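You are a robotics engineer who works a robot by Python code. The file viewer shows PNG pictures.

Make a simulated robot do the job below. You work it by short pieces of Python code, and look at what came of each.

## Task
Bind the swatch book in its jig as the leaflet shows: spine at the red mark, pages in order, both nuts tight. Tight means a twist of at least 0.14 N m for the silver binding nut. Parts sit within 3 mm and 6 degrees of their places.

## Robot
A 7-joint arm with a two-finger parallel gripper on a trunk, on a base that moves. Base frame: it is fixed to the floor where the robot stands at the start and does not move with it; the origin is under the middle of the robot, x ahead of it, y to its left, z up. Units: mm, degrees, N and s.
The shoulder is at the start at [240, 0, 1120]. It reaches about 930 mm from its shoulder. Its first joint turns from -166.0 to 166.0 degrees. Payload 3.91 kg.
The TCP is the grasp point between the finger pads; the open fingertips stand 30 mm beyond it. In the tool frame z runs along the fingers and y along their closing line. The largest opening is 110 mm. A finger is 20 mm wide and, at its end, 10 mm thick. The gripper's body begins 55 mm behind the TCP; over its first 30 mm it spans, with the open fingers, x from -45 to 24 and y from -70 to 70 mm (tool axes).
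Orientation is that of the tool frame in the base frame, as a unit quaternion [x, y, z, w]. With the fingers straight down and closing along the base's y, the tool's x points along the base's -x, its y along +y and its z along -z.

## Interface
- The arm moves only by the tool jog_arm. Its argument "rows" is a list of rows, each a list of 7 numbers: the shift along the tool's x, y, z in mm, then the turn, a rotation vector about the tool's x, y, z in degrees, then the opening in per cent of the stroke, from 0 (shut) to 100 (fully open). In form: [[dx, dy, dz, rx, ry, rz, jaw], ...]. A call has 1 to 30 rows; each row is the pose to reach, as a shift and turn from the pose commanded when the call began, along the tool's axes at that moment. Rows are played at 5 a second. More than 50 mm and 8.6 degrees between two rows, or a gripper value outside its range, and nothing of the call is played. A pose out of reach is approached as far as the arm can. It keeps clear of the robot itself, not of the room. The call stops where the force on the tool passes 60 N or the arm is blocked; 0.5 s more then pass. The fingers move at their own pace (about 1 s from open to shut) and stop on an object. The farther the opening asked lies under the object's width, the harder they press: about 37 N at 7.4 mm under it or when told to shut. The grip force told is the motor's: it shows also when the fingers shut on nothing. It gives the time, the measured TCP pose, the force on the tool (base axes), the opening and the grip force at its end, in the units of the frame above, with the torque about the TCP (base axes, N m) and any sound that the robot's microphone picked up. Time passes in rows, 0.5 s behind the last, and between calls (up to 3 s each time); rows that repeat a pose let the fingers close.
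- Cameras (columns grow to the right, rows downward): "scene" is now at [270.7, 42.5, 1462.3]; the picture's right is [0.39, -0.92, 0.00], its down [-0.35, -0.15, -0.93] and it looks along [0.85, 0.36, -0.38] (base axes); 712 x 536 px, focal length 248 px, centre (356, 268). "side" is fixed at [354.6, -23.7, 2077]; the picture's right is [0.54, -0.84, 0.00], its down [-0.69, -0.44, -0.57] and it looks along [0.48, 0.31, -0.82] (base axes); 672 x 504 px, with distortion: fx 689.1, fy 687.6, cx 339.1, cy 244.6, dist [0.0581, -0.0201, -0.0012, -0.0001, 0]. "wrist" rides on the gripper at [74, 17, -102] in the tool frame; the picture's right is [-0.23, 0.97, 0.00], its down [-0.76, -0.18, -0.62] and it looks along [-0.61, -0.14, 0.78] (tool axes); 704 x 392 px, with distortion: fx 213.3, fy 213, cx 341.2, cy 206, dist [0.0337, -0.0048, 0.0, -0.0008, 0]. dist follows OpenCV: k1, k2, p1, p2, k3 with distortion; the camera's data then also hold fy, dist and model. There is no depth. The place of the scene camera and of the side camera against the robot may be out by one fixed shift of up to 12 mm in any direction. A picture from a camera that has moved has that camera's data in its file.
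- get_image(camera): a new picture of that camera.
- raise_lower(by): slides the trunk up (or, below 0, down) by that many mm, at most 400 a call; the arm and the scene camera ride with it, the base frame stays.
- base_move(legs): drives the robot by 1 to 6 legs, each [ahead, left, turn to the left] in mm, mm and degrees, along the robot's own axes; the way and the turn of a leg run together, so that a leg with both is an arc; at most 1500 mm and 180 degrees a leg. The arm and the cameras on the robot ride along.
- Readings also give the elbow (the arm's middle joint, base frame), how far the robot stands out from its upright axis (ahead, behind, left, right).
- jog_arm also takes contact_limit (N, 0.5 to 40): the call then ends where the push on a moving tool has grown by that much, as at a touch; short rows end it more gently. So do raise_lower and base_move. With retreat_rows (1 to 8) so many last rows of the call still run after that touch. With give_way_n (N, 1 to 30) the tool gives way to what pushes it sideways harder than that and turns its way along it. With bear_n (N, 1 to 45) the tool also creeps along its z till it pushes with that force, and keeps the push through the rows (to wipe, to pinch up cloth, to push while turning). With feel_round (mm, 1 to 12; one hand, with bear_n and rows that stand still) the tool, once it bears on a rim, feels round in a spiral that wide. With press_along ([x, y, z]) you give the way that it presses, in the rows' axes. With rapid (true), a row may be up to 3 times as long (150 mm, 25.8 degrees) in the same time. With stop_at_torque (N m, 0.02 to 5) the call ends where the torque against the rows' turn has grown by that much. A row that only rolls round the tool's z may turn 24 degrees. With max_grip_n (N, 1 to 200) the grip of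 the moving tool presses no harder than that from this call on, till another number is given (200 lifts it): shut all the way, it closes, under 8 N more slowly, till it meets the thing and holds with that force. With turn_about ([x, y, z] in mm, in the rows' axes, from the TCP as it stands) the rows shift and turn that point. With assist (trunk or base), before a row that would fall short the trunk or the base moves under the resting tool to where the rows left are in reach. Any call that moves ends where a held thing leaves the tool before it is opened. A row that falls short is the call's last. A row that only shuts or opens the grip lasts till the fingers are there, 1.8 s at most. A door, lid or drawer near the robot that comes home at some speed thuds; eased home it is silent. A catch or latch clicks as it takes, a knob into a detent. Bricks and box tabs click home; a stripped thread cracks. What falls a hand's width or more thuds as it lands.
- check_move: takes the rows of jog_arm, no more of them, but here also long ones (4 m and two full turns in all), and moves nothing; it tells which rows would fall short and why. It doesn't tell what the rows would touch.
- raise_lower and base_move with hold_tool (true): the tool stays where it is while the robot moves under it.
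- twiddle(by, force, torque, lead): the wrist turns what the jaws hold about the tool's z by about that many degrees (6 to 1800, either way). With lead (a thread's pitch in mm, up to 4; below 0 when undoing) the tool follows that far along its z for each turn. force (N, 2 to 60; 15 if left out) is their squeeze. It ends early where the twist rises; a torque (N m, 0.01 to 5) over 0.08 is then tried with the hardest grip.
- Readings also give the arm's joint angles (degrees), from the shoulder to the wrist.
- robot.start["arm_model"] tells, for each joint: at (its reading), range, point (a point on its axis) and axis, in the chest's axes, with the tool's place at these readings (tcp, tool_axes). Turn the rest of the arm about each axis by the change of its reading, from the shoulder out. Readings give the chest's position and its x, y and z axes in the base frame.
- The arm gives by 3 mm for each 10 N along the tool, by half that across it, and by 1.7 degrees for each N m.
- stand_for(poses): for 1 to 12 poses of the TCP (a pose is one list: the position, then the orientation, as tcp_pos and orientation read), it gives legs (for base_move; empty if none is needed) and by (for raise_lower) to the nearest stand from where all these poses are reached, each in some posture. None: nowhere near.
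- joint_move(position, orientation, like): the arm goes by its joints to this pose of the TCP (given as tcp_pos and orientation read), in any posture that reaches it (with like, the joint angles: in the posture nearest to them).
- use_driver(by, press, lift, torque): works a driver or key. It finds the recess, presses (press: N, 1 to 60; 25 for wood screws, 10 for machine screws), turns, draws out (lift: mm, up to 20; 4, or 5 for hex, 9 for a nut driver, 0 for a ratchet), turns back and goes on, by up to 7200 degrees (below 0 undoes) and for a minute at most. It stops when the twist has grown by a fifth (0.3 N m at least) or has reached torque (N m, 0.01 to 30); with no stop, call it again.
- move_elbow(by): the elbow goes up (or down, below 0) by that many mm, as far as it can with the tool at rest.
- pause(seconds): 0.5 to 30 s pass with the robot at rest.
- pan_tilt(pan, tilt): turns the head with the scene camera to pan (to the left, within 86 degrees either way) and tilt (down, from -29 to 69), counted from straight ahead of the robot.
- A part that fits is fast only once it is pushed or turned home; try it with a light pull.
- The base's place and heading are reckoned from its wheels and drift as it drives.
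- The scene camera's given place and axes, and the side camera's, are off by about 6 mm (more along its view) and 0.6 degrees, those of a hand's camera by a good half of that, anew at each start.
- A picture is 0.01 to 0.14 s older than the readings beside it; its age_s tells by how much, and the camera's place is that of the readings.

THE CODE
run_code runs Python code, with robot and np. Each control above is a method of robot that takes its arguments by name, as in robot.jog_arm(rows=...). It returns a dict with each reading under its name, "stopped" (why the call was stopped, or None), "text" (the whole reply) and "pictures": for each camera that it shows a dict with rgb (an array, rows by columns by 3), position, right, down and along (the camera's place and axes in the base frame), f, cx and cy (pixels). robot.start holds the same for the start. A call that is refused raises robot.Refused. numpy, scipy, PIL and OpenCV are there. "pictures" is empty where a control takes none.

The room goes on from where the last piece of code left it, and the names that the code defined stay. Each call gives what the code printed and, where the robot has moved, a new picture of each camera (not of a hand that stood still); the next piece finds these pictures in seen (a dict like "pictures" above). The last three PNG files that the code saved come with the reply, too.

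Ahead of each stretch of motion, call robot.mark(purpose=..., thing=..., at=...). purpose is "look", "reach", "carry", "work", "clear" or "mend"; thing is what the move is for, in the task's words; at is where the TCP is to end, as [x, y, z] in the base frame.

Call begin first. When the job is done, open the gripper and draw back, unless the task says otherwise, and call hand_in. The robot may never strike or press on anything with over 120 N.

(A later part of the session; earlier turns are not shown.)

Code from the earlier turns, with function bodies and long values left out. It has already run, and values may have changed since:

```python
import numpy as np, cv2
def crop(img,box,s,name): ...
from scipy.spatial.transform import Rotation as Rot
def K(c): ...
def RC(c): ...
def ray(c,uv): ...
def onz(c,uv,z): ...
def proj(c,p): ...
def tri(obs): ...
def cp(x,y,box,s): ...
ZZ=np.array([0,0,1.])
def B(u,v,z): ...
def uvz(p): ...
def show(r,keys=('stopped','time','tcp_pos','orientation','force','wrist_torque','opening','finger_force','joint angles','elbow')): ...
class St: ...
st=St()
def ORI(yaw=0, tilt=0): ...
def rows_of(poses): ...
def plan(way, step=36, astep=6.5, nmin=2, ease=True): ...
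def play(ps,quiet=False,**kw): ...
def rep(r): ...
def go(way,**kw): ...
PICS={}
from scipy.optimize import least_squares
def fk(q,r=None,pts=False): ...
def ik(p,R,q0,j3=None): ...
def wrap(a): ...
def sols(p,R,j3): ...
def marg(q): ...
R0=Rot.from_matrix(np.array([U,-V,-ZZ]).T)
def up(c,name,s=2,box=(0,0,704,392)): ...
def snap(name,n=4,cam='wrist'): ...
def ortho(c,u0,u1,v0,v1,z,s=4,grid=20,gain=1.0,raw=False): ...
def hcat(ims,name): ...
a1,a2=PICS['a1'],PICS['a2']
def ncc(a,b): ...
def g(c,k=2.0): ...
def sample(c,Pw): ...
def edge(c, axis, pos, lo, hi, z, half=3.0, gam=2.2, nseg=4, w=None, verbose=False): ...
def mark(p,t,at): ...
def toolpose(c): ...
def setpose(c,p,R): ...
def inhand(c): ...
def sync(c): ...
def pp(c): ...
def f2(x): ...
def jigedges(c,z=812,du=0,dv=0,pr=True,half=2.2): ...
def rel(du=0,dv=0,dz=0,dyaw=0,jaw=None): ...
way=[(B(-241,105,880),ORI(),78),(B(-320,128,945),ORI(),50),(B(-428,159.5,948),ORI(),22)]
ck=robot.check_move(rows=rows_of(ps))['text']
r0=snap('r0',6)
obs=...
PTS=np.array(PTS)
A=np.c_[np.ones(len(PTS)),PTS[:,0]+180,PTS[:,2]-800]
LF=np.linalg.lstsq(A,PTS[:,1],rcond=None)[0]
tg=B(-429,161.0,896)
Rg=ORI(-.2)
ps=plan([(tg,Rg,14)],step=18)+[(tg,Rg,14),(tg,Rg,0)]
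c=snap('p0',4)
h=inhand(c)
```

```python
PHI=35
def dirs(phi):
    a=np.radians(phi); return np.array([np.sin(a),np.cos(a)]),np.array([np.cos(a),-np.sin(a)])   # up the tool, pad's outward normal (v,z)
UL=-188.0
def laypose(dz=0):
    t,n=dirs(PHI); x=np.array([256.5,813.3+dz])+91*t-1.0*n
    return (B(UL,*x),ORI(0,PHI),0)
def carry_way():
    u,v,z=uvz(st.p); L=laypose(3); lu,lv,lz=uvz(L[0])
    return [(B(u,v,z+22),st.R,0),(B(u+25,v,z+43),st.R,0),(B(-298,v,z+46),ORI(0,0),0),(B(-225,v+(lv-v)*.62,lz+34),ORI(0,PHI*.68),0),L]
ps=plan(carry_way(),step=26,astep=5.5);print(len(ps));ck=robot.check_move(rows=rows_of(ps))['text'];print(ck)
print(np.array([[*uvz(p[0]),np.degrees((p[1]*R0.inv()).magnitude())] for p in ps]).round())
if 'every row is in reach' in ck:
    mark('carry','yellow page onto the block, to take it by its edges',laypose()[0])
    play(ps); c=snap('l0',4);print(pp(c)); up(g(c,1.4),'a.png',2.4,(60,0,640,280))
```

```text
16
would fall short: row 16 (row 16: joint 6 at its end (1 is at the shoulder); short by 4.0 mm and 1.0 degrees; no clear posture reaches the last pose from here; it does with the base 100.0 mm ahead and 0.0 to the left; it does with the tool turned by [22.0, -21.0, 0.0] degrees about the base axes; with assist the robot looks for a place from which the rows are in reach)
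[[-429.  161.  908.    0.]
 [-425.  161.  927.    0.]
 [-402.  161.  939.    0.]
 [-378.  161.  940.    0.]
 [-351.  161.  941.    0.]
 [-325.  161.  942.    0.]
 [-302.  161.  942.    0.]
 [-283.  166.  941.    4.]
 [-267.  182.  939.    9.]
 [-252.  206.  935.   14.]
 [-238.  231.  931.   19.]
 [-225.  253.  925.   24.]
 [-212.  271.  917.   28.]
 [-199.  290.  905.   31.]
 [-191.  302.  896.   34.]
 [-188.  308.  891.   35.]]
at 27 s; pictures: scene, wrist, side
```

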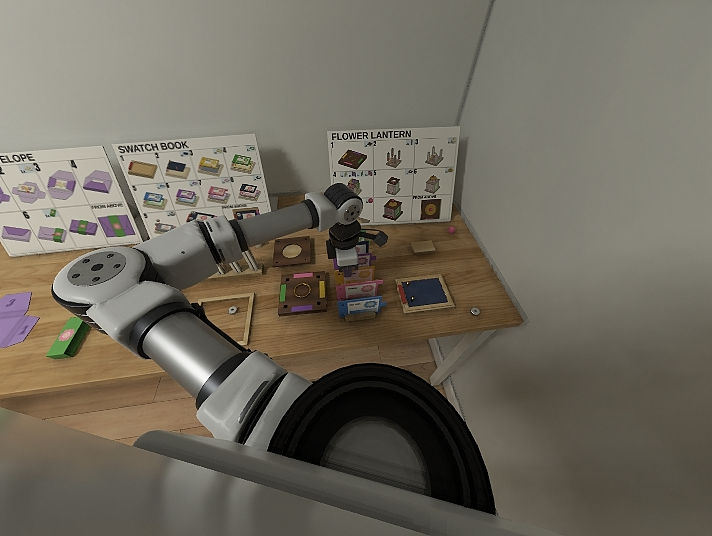

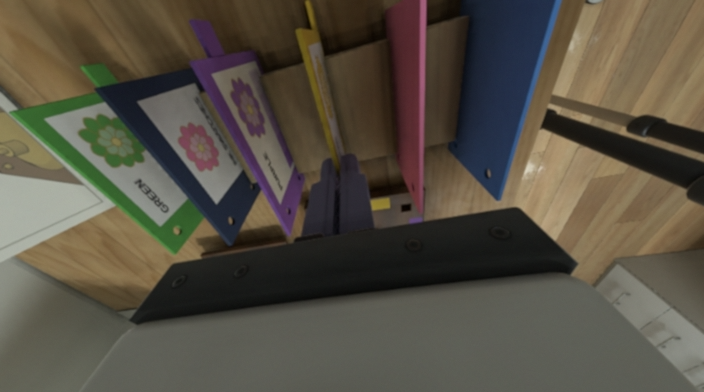

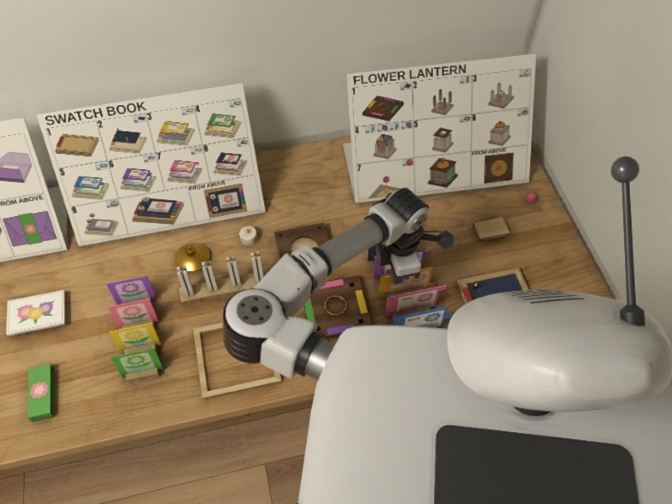

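```python
for PHI in (35,32,30,28):
    L=laypose(); print(PHI,[ik(L[0],L[1],[-20,90,j3,50,60,100,40],j3)[0].round().tolist() for j3 in (95,115)])
PHI=30
ps=plan(carry_way(),step=26,astep=5.5);print(len(ps));ck=robot.check_move(rows=rows_of(ps))['text'];print(ck)
if 'every row is in reach' in ck:
    mark('carry','yellow page onto the block, to take it by its edges',laypose()[0])
    play(ps); c=snap('l0',4);print(pp(c)); up(g(c,1.4),'a.png',2.4,(60,0,640,280))
    ortho(c,-260,-90,200,340,812.9,s=5,grid=10,gain=1.5).save('b.png')
```

```text
35 [[-5.0, 86.0, 95.0, 11.0, 69.0, 115.0, 60.0], [-4.0, 87.0, 115.0, 11.0, 50.0, 113.0, 61.0]]
32 [[-11.0, 87.0, 95.0, 25.0, 68.0, 111.0, 53.0], [-10.0, 91.0, 115.0, 25.0, 49.0, 107.0, 56.0]]
30 [[-15.0, 87.0, 95.0, 34.0, 68.0, 108.0, 49.0], [-14.0, 93.0, 115.0, 34.0, 49.0, 103.0, 52.0]]
28 [[-18.0, 88.0, 95.0, 40.0, 68.0, 106.0, 46.0], [-16.0, 95.0, 115.0, 40.0, 49.0, 100.0, 50.0]]
16
every row is in reach
t 30.8 stop None | uvz [-190.47  298.87  894.  ] cmd [-188.    301.13  895.61] oriErr [-0.1  -0.28  0.19] F [ 0.56 -0.29 -0.2 ] T [-0.02  0.01 -0.01] open 1.6 grip 20.8 q [-16.9, 87.7, 95.6, 36.3, 67.1, 107.5, 48.0] elb [-392.  103. 1105.]
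    ["joints allow a turn about the tool's z of: [120.0, -220.0]"]
(array([-189.71,  298.01,  896.29]), array([-29.94,  -0.27,   0.13]))
at 31 s; pictures: scene, wrist, side, a.png, b.png
```

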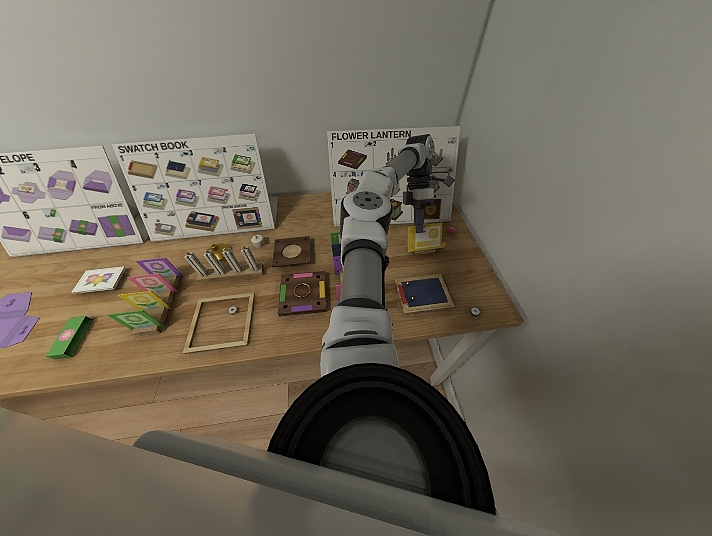

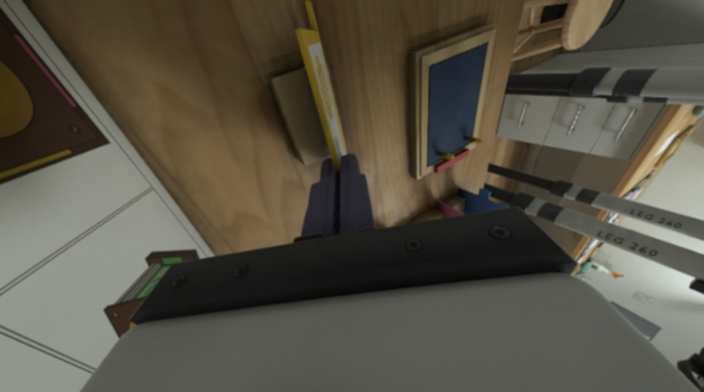

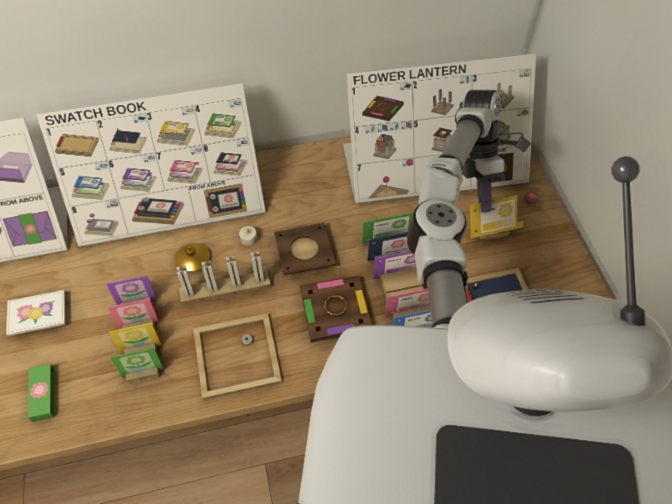

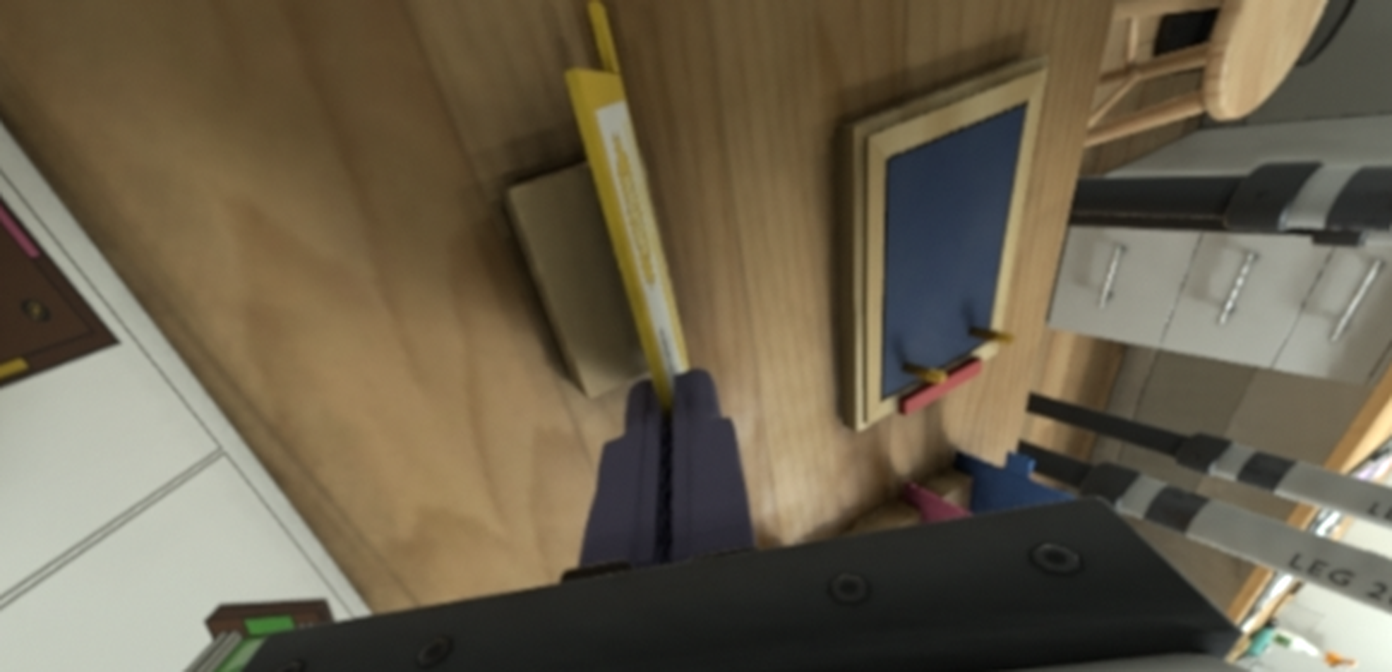

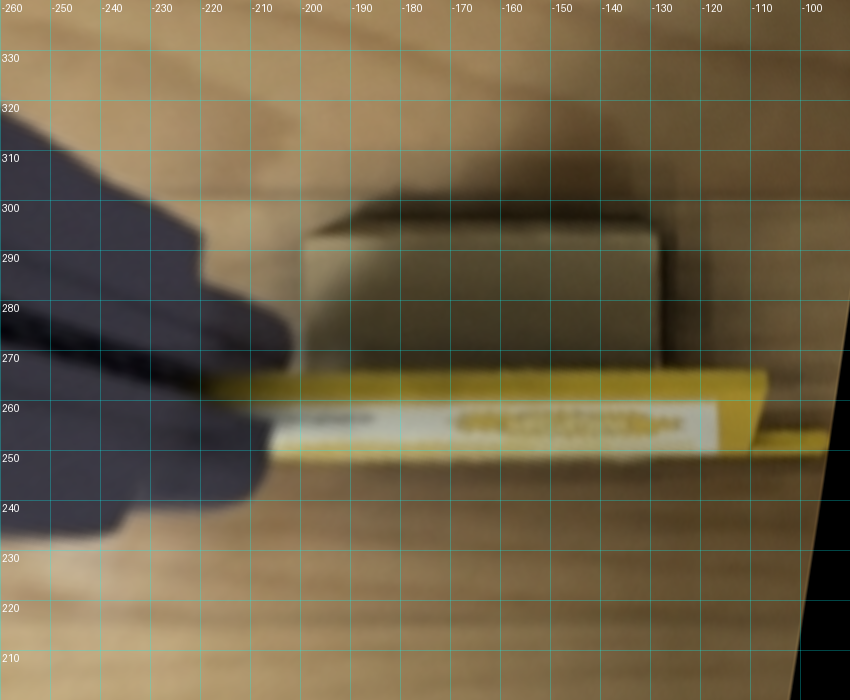

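```python
sync(PICS['l0']); st.R=Rot.from_rotvec(np.radians([0,0,0]))*st.R
ps=[rel(.7,2,-1.5)]+[rel(.7,2,-d) for d in (3,4,5,6)]
r=play(ps,contact_limit=3)
r=play([rel(jaw=30),rel(jaw=84)],max_grip_n=25)
c=snap('l1',4);print(pp(c)); up(g(c,1.4),'a.png',2.4,(60,0,640,280))
```

```text
t 32.2 stop stopped in row 5: the force on the tool changed by as much as was asked; the commanded pose now lies on the row's line, as far along as the tool got | uvz [-189.3   301.25  892.4 ] cmd [-189.3   301.25  892.4 ] oriErr [0. 0. 0.] F [-0.42  0.43  1.2 ] T [-0.05  0.01 -0.02] open 1.6 grip 20.7 q [-15.9, 87.5, 95.8, 34.2, 67.4, 107.7, 49.1] elb [-387.  103. 1102.]
    ["joints allow a turn about the tool's z of: [120.0, -220.0]", "stopped in row 5: the force on the tool changed by as much as was asked; the commanded pose now lies on the row's line, as far along as the tool got"]
t 33.7 stop None | uvz [-189.3   301.25  892.3 ] cmd [-189.3   301.25  892.4 ] oriErr [0. 0. 0.] F [-0.49  0.22  0.5 ] T [-0.02 -0.01  0.  ] open 92.0 grip 0.1 q [-15.9, 87.5, 95.8, 34.3, 67.4, 107.7, 49.0] elb [-387.  103. 1102.]
    ['mean force: [0.06, 0.19, 0.17]', "joints allow a turn about the tool's z of: [120.0, -220.0]"]
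(array([-189.03,  301.4 ,  892.24]), array([-29.87,  -0.24,   0.  ]))
at 34 s; pictures: scene, wrist, side, a.png
```

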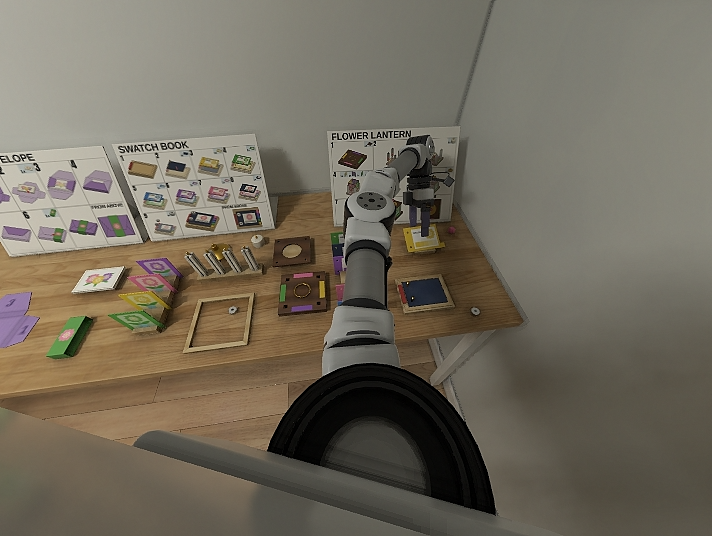

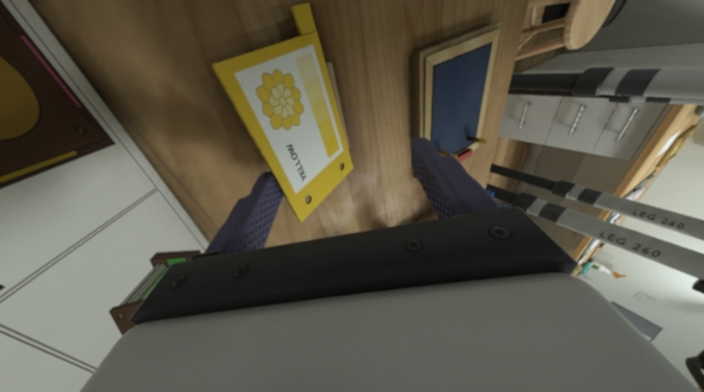

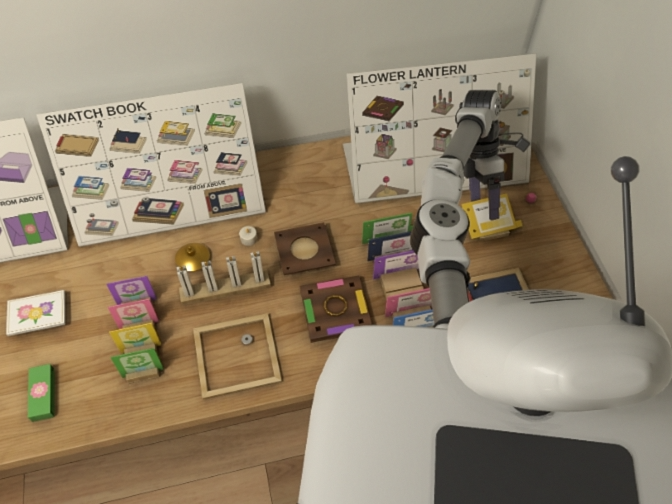

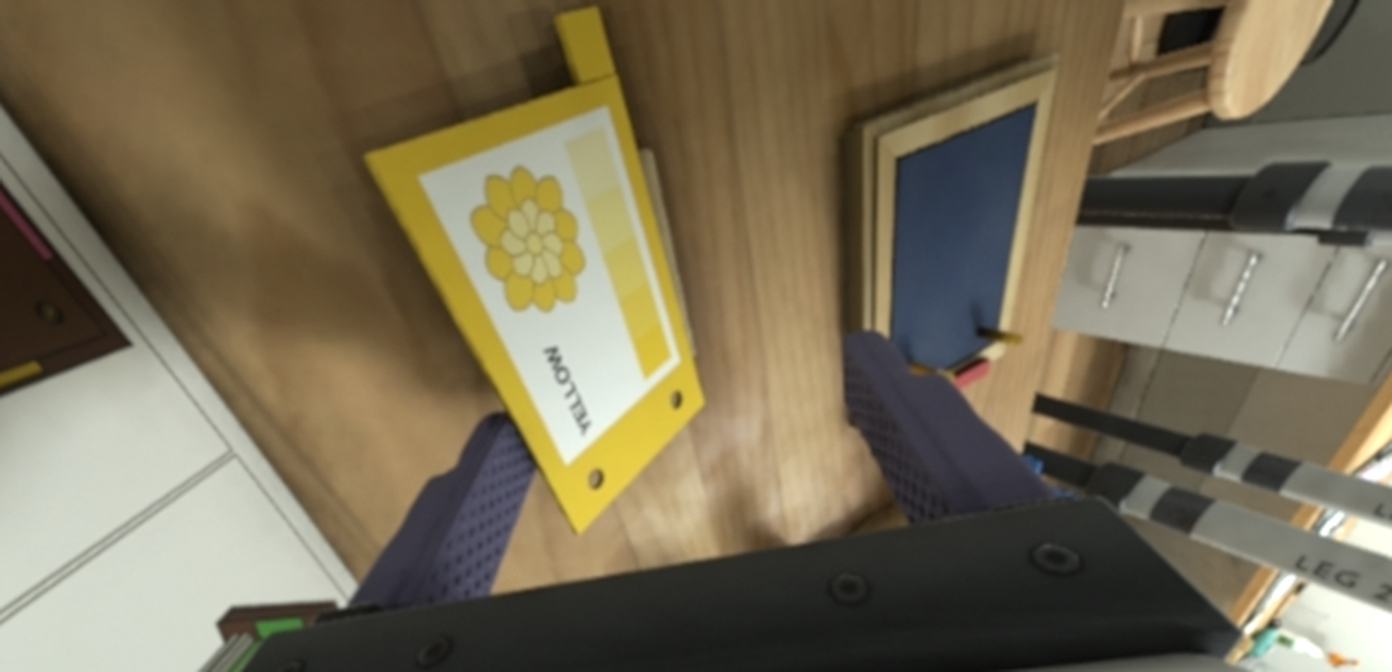

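```python
def fitpage(c,uvs,x0):
    # page face corners: BL,BR,TR,TL ; pose = centre uvz and rotation vector (bench axes)
    Lc=np.array([[-55,-41,0],[55,-41,0],[55,41,0],[-55,41,0.]])
    def pts(x): return Rot.from_rotvec(np.radians(x[3:])).apply(Lc)+x[:3]
    def f(x): return (proj(c,[B(*p) for p in pts(x)])-np.array(uvs)).ravel()
    s=least_squares(f,np.array(x0,float)); return s.x,pts(s.x),s.fun
l1=PICS['l1']
x,pt,e=fitpage(l1,[cp(a,b,(60,0),2.4) for a,b in [(705,402),(618,74),(365,155),(580,535)]],[-165,290,835,27,0,0]);print(x,pt,e)
p,R=toolpose(l1);print('top edge in tool',R.inv().apply(B(*(pt[3]*.7+pt[2]*.3))-p))
def contactpose(cv,cz,phi,s,w=92,u=None,jaw=None):
    t,n=dirs(phi); x=np.array([cv,cz])-(w/2-.5)*n+(29.3-s)*t
    return (B(UL-1 if u is None else u,*x),ORI(0,phi),w/1.1 if jaw is None else jaw)
print(uvz(contactpose(329,850,30,6)[0]))
```

```text
[-165.97  290.67  832.23   24.79    0.91    2.51] [[-219.31  250.97  815.37]
 [-109.43  256.01  814.69]
 [-112.63  330.37  849.1 ]
 [-222.51  325.33  849.77]] [ 0.44  0.52 -0.56 -0.45  0.46  0.07 -0.48 -0.  ]
top edge in tool [ -0.65 -43.31  24.33]
[-189.    301.25  892.93]
at 34 s; pictures: none, as the robot has not moved
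```

```python
sync(l1)
s0=3.2
path=[(328.8,844,30,s0),(330,839,30,s0),(330.8,831.5,30,s0),(329.5,823.8,30,s0),(325,817.3,28,s0+.3),(320,813.2,22,s0+.6),(318.5,812.7,15,s0+.6),(319.5,812.9,8,3.2),(322,812.9,2.5,2.6),(323,812.9,0,2.4)]
ps=[contactpose(*x,jaw=84) for x in path]
print(np.array([uvz(p[0]) for p in ps]))
mark('carry','yellow page, laid flat on the block',ps[-1][0])
r=play(ps)
c=snap('l2',4);print(pp(c)); ortho(c,-260,-80,200,350,815.2,s=5,grid=10,gain=1.4).save('a.png')
```

```text
[[-189.    302.45  889.35]
 [-189.    303.65  884.35]
 [-189.    304.45  876.85]
 [-189.    303.15  869.15]
 [-189.    296.94  861.44]
 [-189.    287.37  853.89]
 [-189.    281.15  849.11]
 [-189.    278.08  845.08]
 [-189.    277.71  841.56]
 [-189.    277.5   839.8 ]]
t 36.6 stop None | uvz [-188.87  277.06  842.  ] cmd [-189.   277.5  839.8] oriErr [-0.02  0.26  0.06] F [ 0.56 -0.43 -0.4 ] T [ 0.02 -0.01  0.02] open 92.0 grip 0.1 q [-33.5, 90.7, 102.2, 79.9, 86.9, 78.2, 23.5] elb [-499.  105. 1117.]
    ["joints allow a turn about the tool's z of: [140.0, -210.0]"]
(array([-188.07,  276.29,  841.73]), array([-0.26,  0.09, -0.  ]))
at 37 s; pictures: scene, wrist, side, a.png
```

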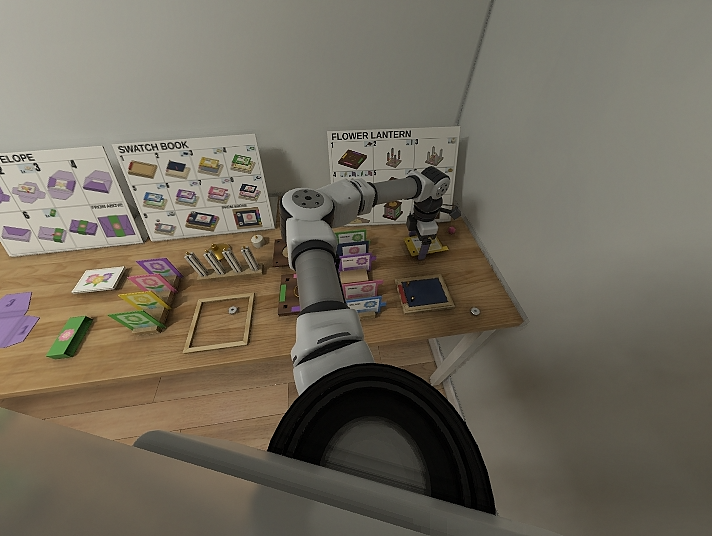

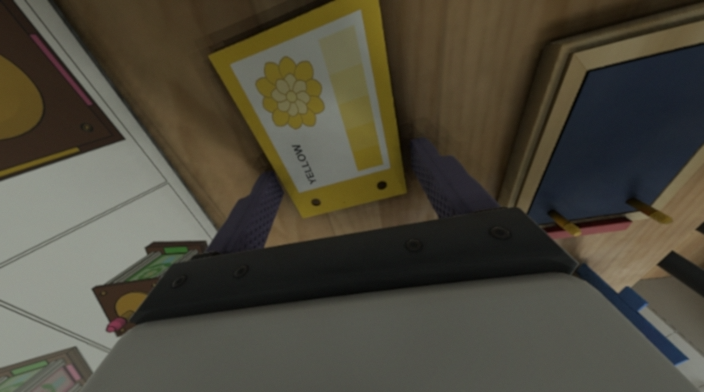

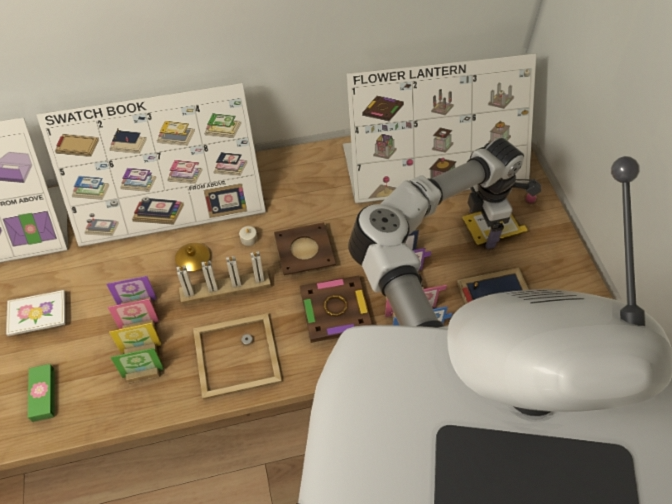

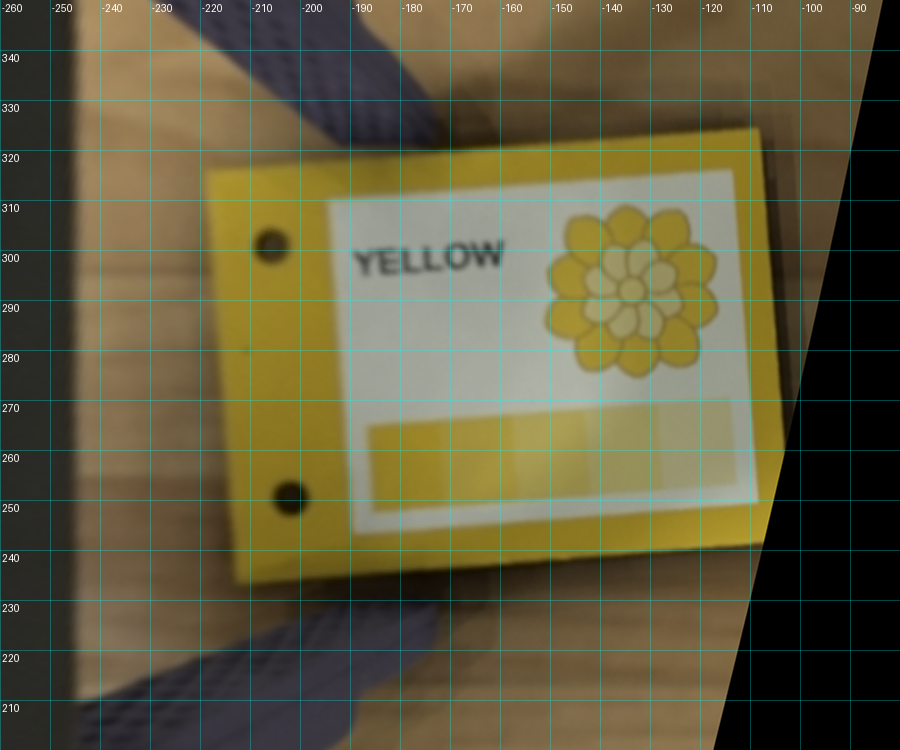

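```python
sync(PICS['l2'])
mark('reach','yellow page, by its edges',st.p)
r=play([rel(0,1.6,-.2,4.2),rel(0,1.6,-.2,4.2,jaw=60)],max_grip_n=18)
def holes(h,z,guess,rad=6.5):
    out=[]
    for gu,gv in guess:
        for it in range(3):
            s=10;im=ortho(h,gu-rad,gu+rad,gv-rad,gv+rad,z,s=s,raw=True); lin=(np.clip(im,0,255)/255)**2.2
            n=im.shape[0];yy,xx=np.mgrid[:n,:im.shape[1]];rr=np.hypot(xx-(n-1)/2,yy-(n-1)/2)/s
            bg=np.median(lin[(rr>rad-1.2)&(rr<rad)],0); d=np.linalg.norm(lin-bg,axis=2)*(rr<rad-1)
            th=0.5*np.percentile(d[rr<3],60); m=d>th
            du=(xx[m].mean()-(n-1)/2)/s; dv=-(yy[m].mean()-(n-1)/2)/s; gu+=du;gv+=dv
        out.append((round(gu,2),round(gv,2),round(2*np.sqrt(m.sum()/np.pi)/s,2)))
    return np.array(out)
c=snap('y0',6);print(pp(c)); h=inhand(c);z=-25
print(z,'far',f2(edge(h,'v',40,25,72,z)),'near',f2(edge(h,'v',-42,25,72,z)),'left',f2(edge(h,'u',-27,-35,30,z,half=4)),'right',f2(edge(h,'u',82,-15,35,z,half=4)))
print(holes(h,z,[(-15,-26),(-15,24)]))
ortho(h,-60,100,-60,60,z,s=6,grid=10,gain=1.5).save('a.png')
```

```text
t 37.6 stop None | uvz [-189.67  279.76  840.1 ] cmd [-188.07  277.89  841.53] oriErr [ 0.08 -0.09  0.07] F [-0.36 -0.49 -0.3 ] T [0.01 0.03 0.  ] open 81.2 grip 15.8 q [-33.2, 90.6, 102.3, 79.2, 86.8, 78.1, 19.8] elb [-494.  105. 1118.]
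    ["joints allow a turn about the tool's z of: [150.0, -190.0]"]
(array([-187.61,  279.44,  839.67]), array([-0.22,  0.02,  4.19]))
-25 far (40.54, -0.03) near (-41.62, -0.1) left (-26.74, 0.13) right (83.55, -0.08)
[[-14.91 -25.68   7.39]
 [-14.98  24.71   7.39]]
at 38 s; pictures: scene, wrist, side, a.png
```

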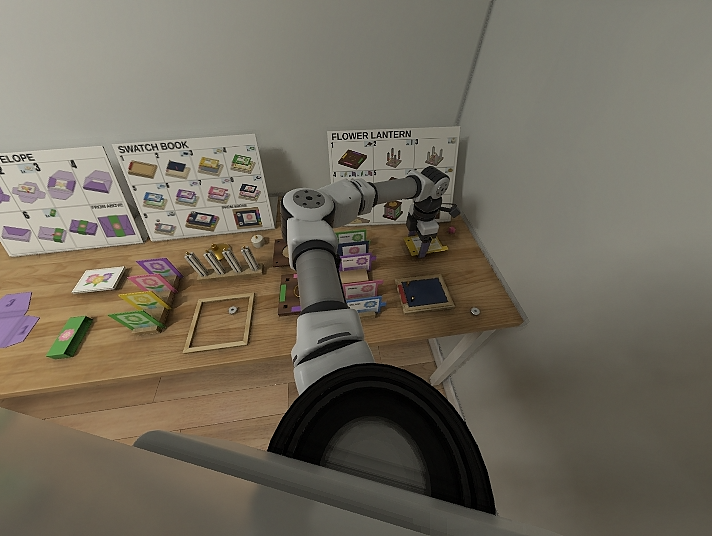

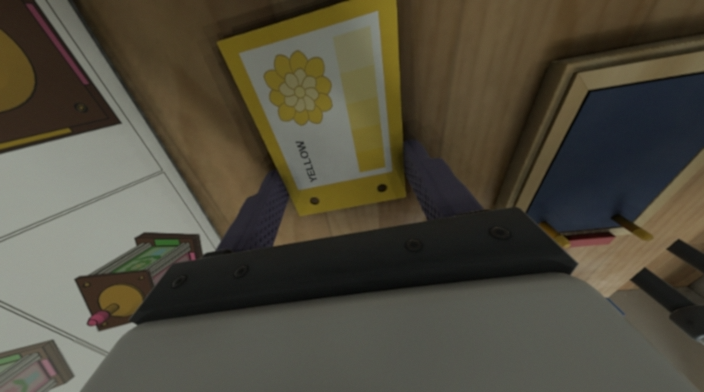

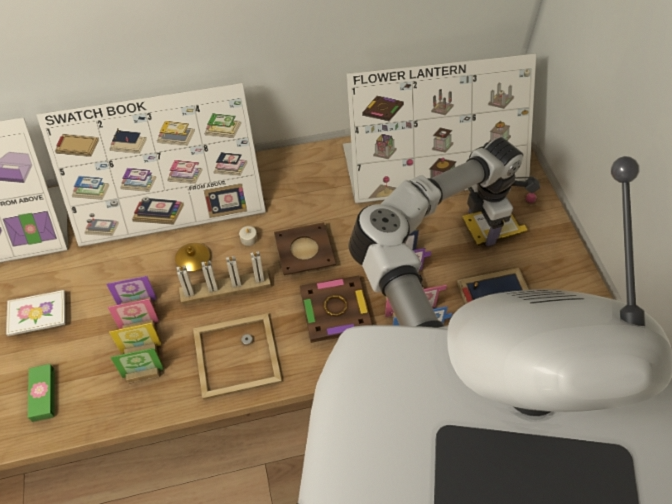

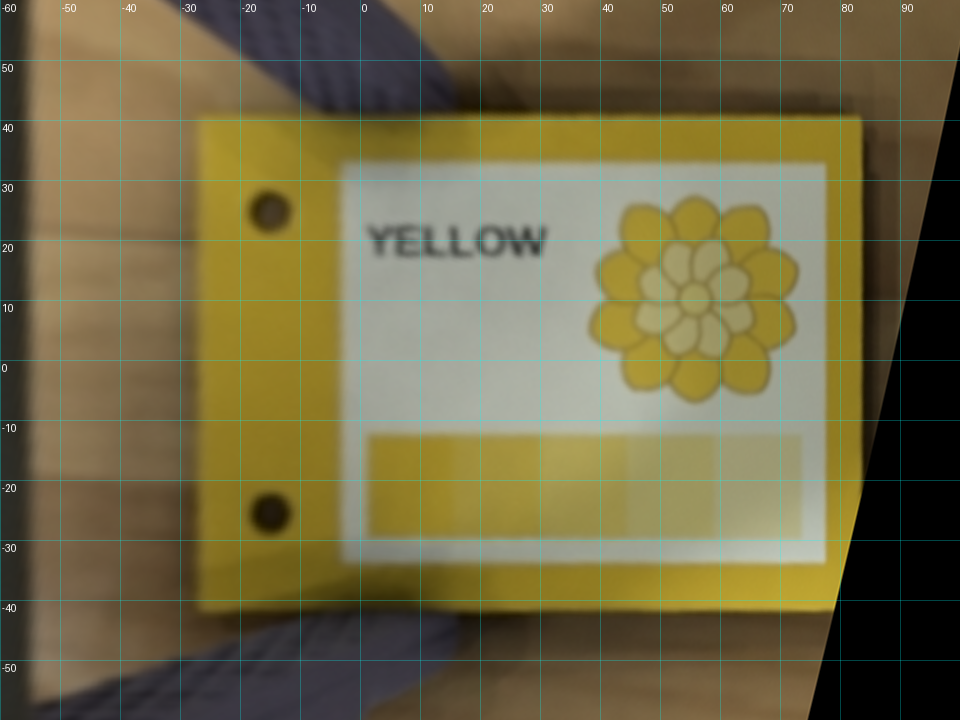

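```python
sync(PICS['y0'])
tg=B(-244.6,103.5,867.5)
mark('carry','yellow page onto the posts',B(-243.6,103.7,846))
u,v,z=uvz(st.p)
go([(B(u-3,v-8,z+22),ORI(3.5),60),(B(-222,180,880),ORI(1),60),(B(-243,110,877),ORI(0),60),(tg,ORI(0),60)],step=24)
c=snap('y1',6);print(pp(c)); h=inhand(c);z=-24.5
print(z,'far',f2(edge(h,'v',40,25,72,z)),'near',f2(edge(h,'v',-42,25,72,z)),'left',f2(edge(h,'u',-27,-35,30,z,half=4)),'right',f2(edge(h,'u',82,-15,35,z,half=4)))
jigedges(c)
ortho(c,-310,-120,25,185,812,s=5,grid=10,gain=1.5).save('a.png')
ortho(h,-45,15,-40,40,z,s=10,grid=10,gain=1.5).save('b.png')
```

```text
t 40.3 stop None | uvz [-246.    103.59  869.  ] cmd [-244.6  103.5  867.5] oriErr [-0.11  0.04  0.21] F [-0.57 -0.41  0.  ] T [-0.02  0.04 -0.02] open 81.1 grip 15.3 q [-49.8, 97.2, 101.8, 121.3, 89.8, 76.1, -1.2] elb [-596.   75. 1156.]
    ["joints allow a turn about the tool's z of: [170.0, -170.0]"]
(array([-244.97,  102.77,  868.77]), array([ 0.01, -0.03,  0.14]))
-24.5 far (40.32, 0.07) near (-41.52, -0.1) left (-26.39, -0.12) right (83.53, -0.05)
code13:20: RuntimeWarning: invalid value encountered in scalar divide
  k=d[l:h+1]-0.5*d[i]; res.append(pos+(t[l:h+1]*k).sum()/k.sum()); mids.append((a+b)/2)
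far (157.8, -0.03) near (46.5, -0.18) right (nan, nan) left (-285.24, 0.0)
at 40 s; pictures: scene, wrist, side, a.png, b.png
```

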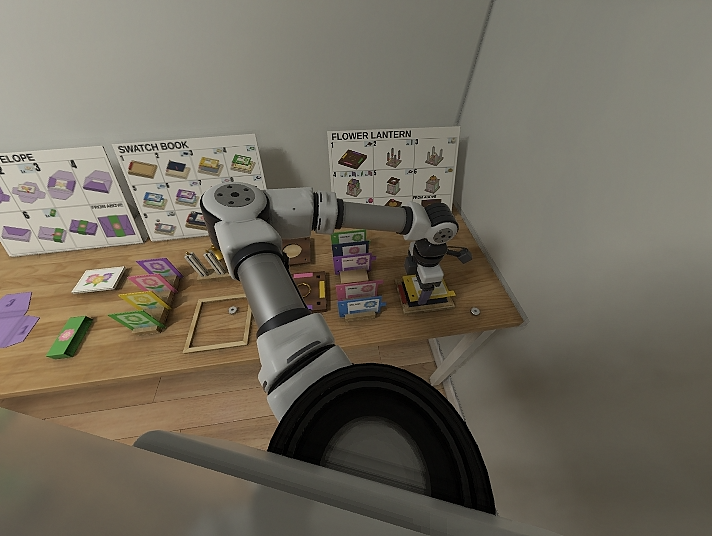

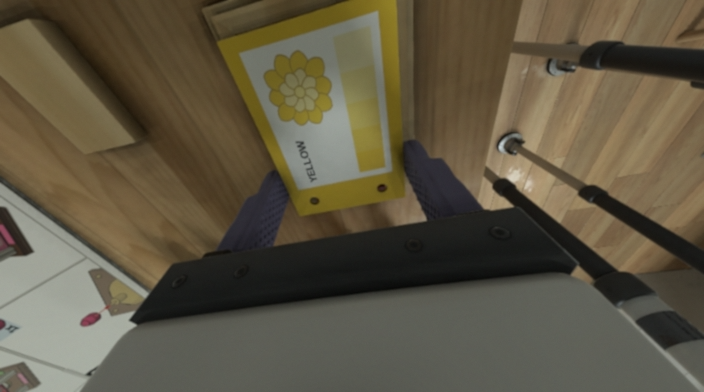

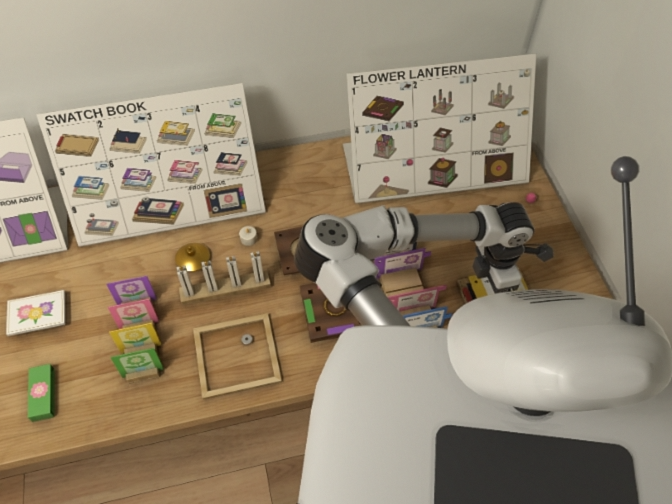

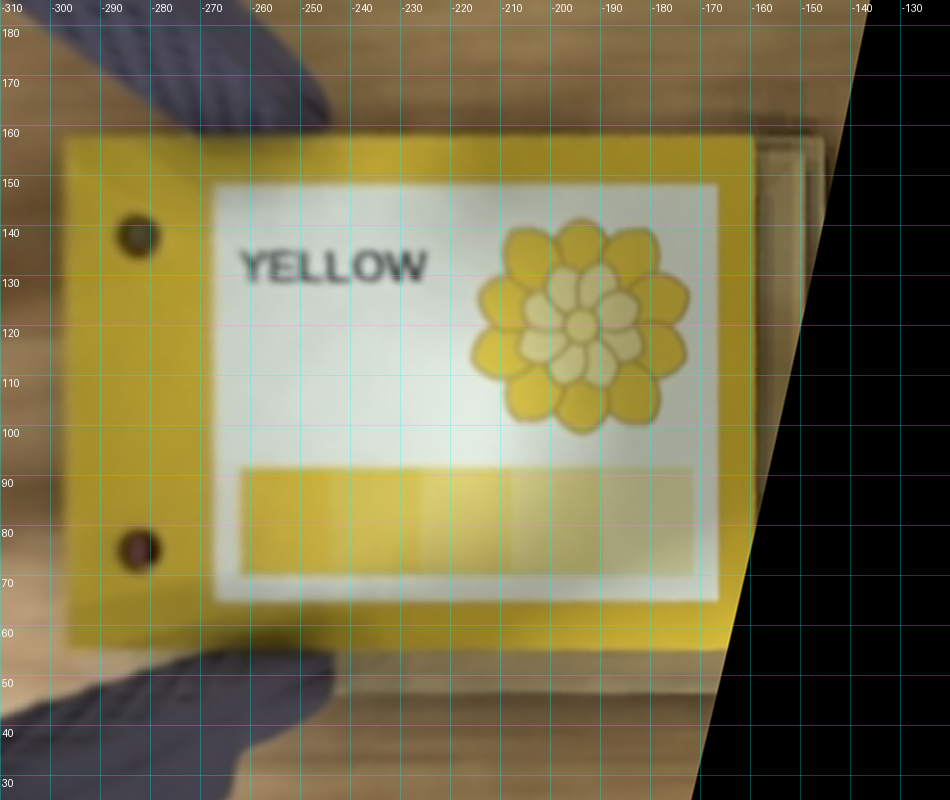

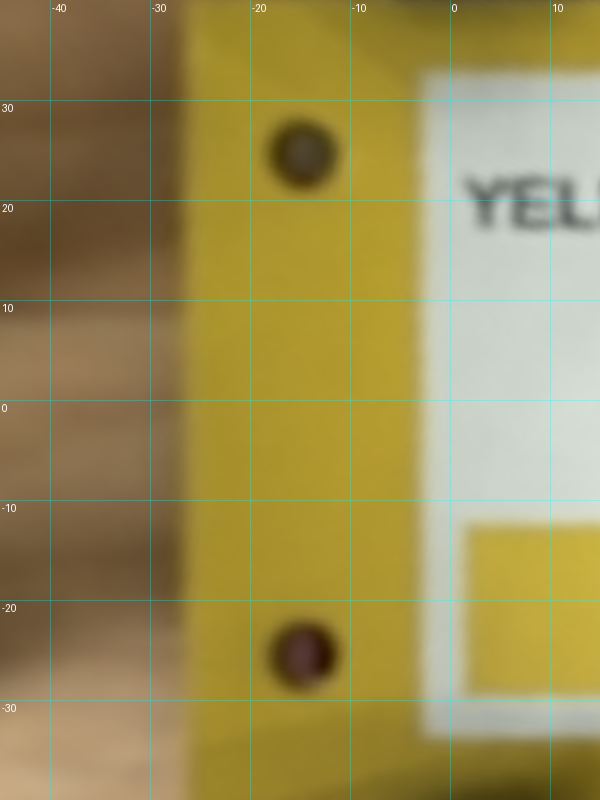

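```python
def jigref(c):
    near=edge(c,'v',46.5,-225,-172,812,half=3,w=[1,1,1]); right=edge(c,'u',-145.2,146,155,812,half=2.4,w=[-1,-1,-1],nseg=1)
    return float(right[0]),float(near[0]),float(near[1])
for n in ('j0','j1','j2','y1'): print(n,jigref(PICS[n]))
ru,nv,jy=jigref(PICS['y1'])
du=(ru-112.8)-(-244.97-14.55); dv=(nv+56.15)-102.15; print(du,dv)
assert abs(du)<3 and abs(dv)<3
ps=[rel(du,dv,-1,-.15),rel(du,dv,-2.5,-.15)]+[rel(du,dv,-d,-.15) for d in (4.5,6.5,8.5,11,14,17,20,22,23.5,25,26.5)]
r=play(ps,contact_limit=3)
c=snap('y2',5);print(pp(c),jigref(c)); h=inhand(c);z=-24.5
print(z,'far',f2(edge(h,'v',40,25,72,z)),'near',f2(edge(h,'v',-42,25,72,z)),'left',f2(edge(h,'u',-27,-15,15,z,half=4)),'right',f2(edge(h,'u',82,-15,35,z,half=4)))
ortho(h,-60,100,-65,65,z,s=6,grid=10,gain=1.5).save('a.png')
```

```text
j0 (-145.61, 46.25, 0.08)
j1 (-145.57, 47.24, -0.09)
j2 (-145.49, 47.38, 0.29)
y1 (-145.18, 46.5, -0.08)
1.5399999999999636 0.5
t 43.1 stop stopped in row 12: the force on the tool changed by as much as was asked; the commanded pose now lies on the row's line, as far along as the tool got | uvz [-242.4   103.31  845.5 ] cmd [-242.4   103.31  845.5 ] oriErr [0. 0. 0.] F [-0.01 -0.42 -0.1 ] T [ 0.02 -0.01  0.03] open 81.1 grip 15.1 q [-48.8, 95.5, 104.6, 120.3, 92.6, 74.6, -1.6] elb [-589.   75. 1148.]
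    ["joints allow a turn about the tool's z of: [170.0, -170.0]", "stopped in row 12: the force on the tool changed by as much as was asked; the commanded pose now lies on the row's line, as far along as the tool got"]
(array([-243.06,  103.  ,  845.11]), array([-0.05, -0.06,  0.06])) (-145.8, 45.99, -0.13)
-24.5 far (40.32, -0.02) near (-41.45, -0.12) left (-26.3, 0.03) right (83.52, -0.03)
at 43 s; pictures: scene, wrist, side, a.png
```

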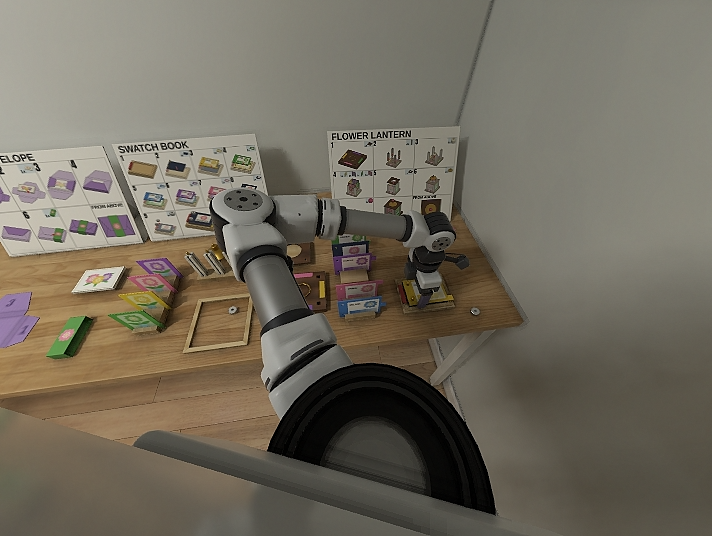

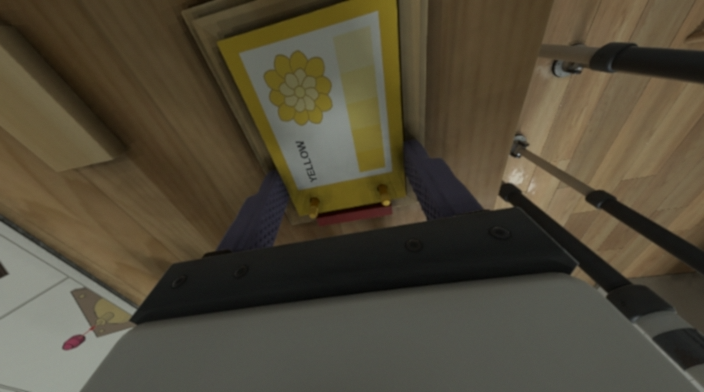

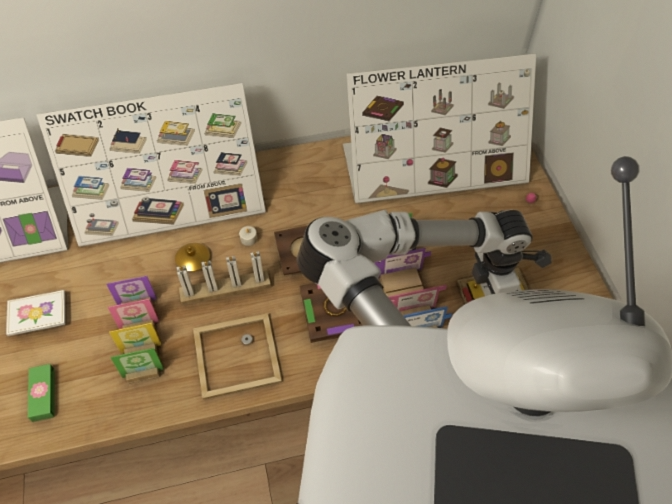

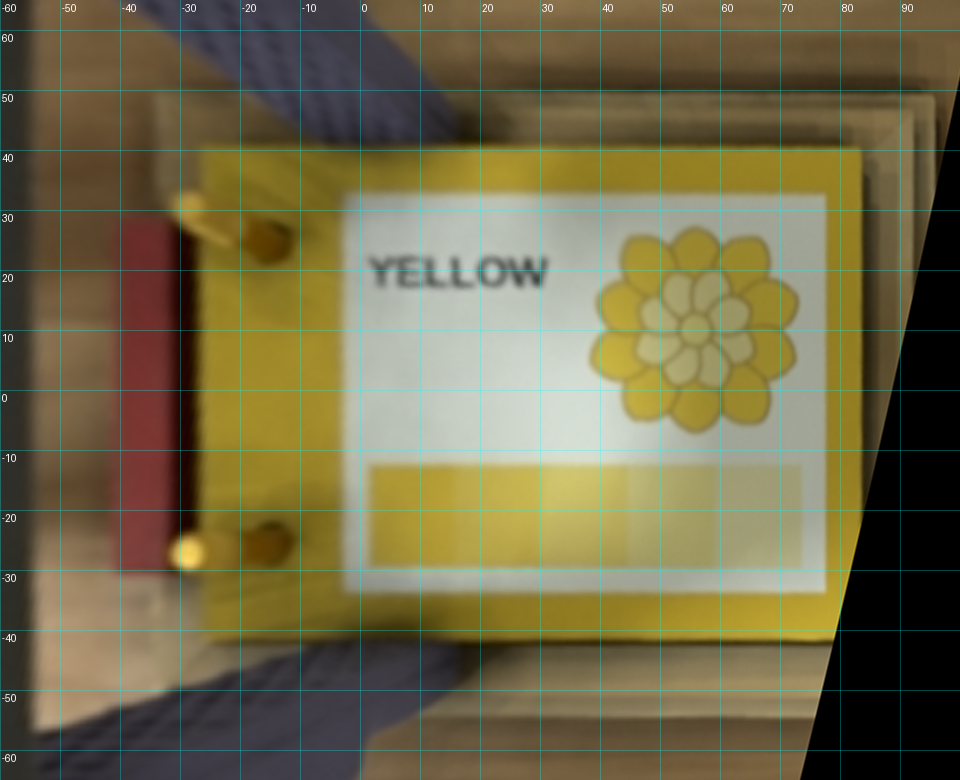

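```python
RACK={'blue':64.5,'pink':112.2,'yellow':160,'purple':207.7,'front':255.4,'green':303.1}
def release(name):
    mark('clear',name,st.p+35*ZZ)
    play([rel(0,0,.4,jaw=81)],quiet=True)
    c=snap(name+'_rel',5); ortho(c,-300,-135,35,175,818,s=5,grid=10,gain=1.5).save('a.png'); print(pp(c),jigref(c)); return c
def reach_page(key,label):
    u,v,z=uvz(st.p); pv=RACK[key]+.8; Rg=ORI(-.15); pu=-413.6
    way=[(B(u-2,v+(pv-v)*.01,z+34),st.R,76),(B(-315,v+(pv-v)*.45,944),Rg,35),(B(pu+8,pv-(pv-v)*.01,940),Rg,20),(B(pu,pv,918),Rg,20),(B(pu,pv,895),Rg,18)]
    ps=plan(way,step=28); ck=robot.check_move(rows=rows_of(ps))['text']
    assert 'every row is in reach' in ck, ck
    mark('reach',label,way[-1][0]); play(ps,max_grip_n=200)
    c=snap(key+'_pre',4); print(pp(c)); h=inhand(c)
    ortho(h,-50,90,-40,40,-9,s=7,grid=10,gain=1.5).save('b.png'); return c
c=release('yellow page'); sync(c)
c=reach_page('green','green page')
```

```text
(array([-243.  ,  103.1 ,  845.69]), array([-0.06, -0.07, -0.3 ])) (-145.73, 45.97, 0.14)
t 47.5 stop None | uvz [-414.31  306.52  895.1 ] cmd [-413.6  303.9  895. ] oriErr [0.15 0.06 0.1 ] F [ 0.13 -0.43 -0.3 ] T [-0.01 -0.04 -0.01] open 19.7 grip 0.0 q [-60.7, 96.2, 99.5, 89.6, 83.9, 80.7, 41.9] elb [-657.   42. 1157.]
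    ["joints allow a turn about the tool's z of: [130.0, -220.0]"]
(array([-413.75,  305.5 ,  894.64]), array([ 0.13,  0.15, -0.14]))
at 48 s; pictures: scene, wrist, side, a.png, b.png
```

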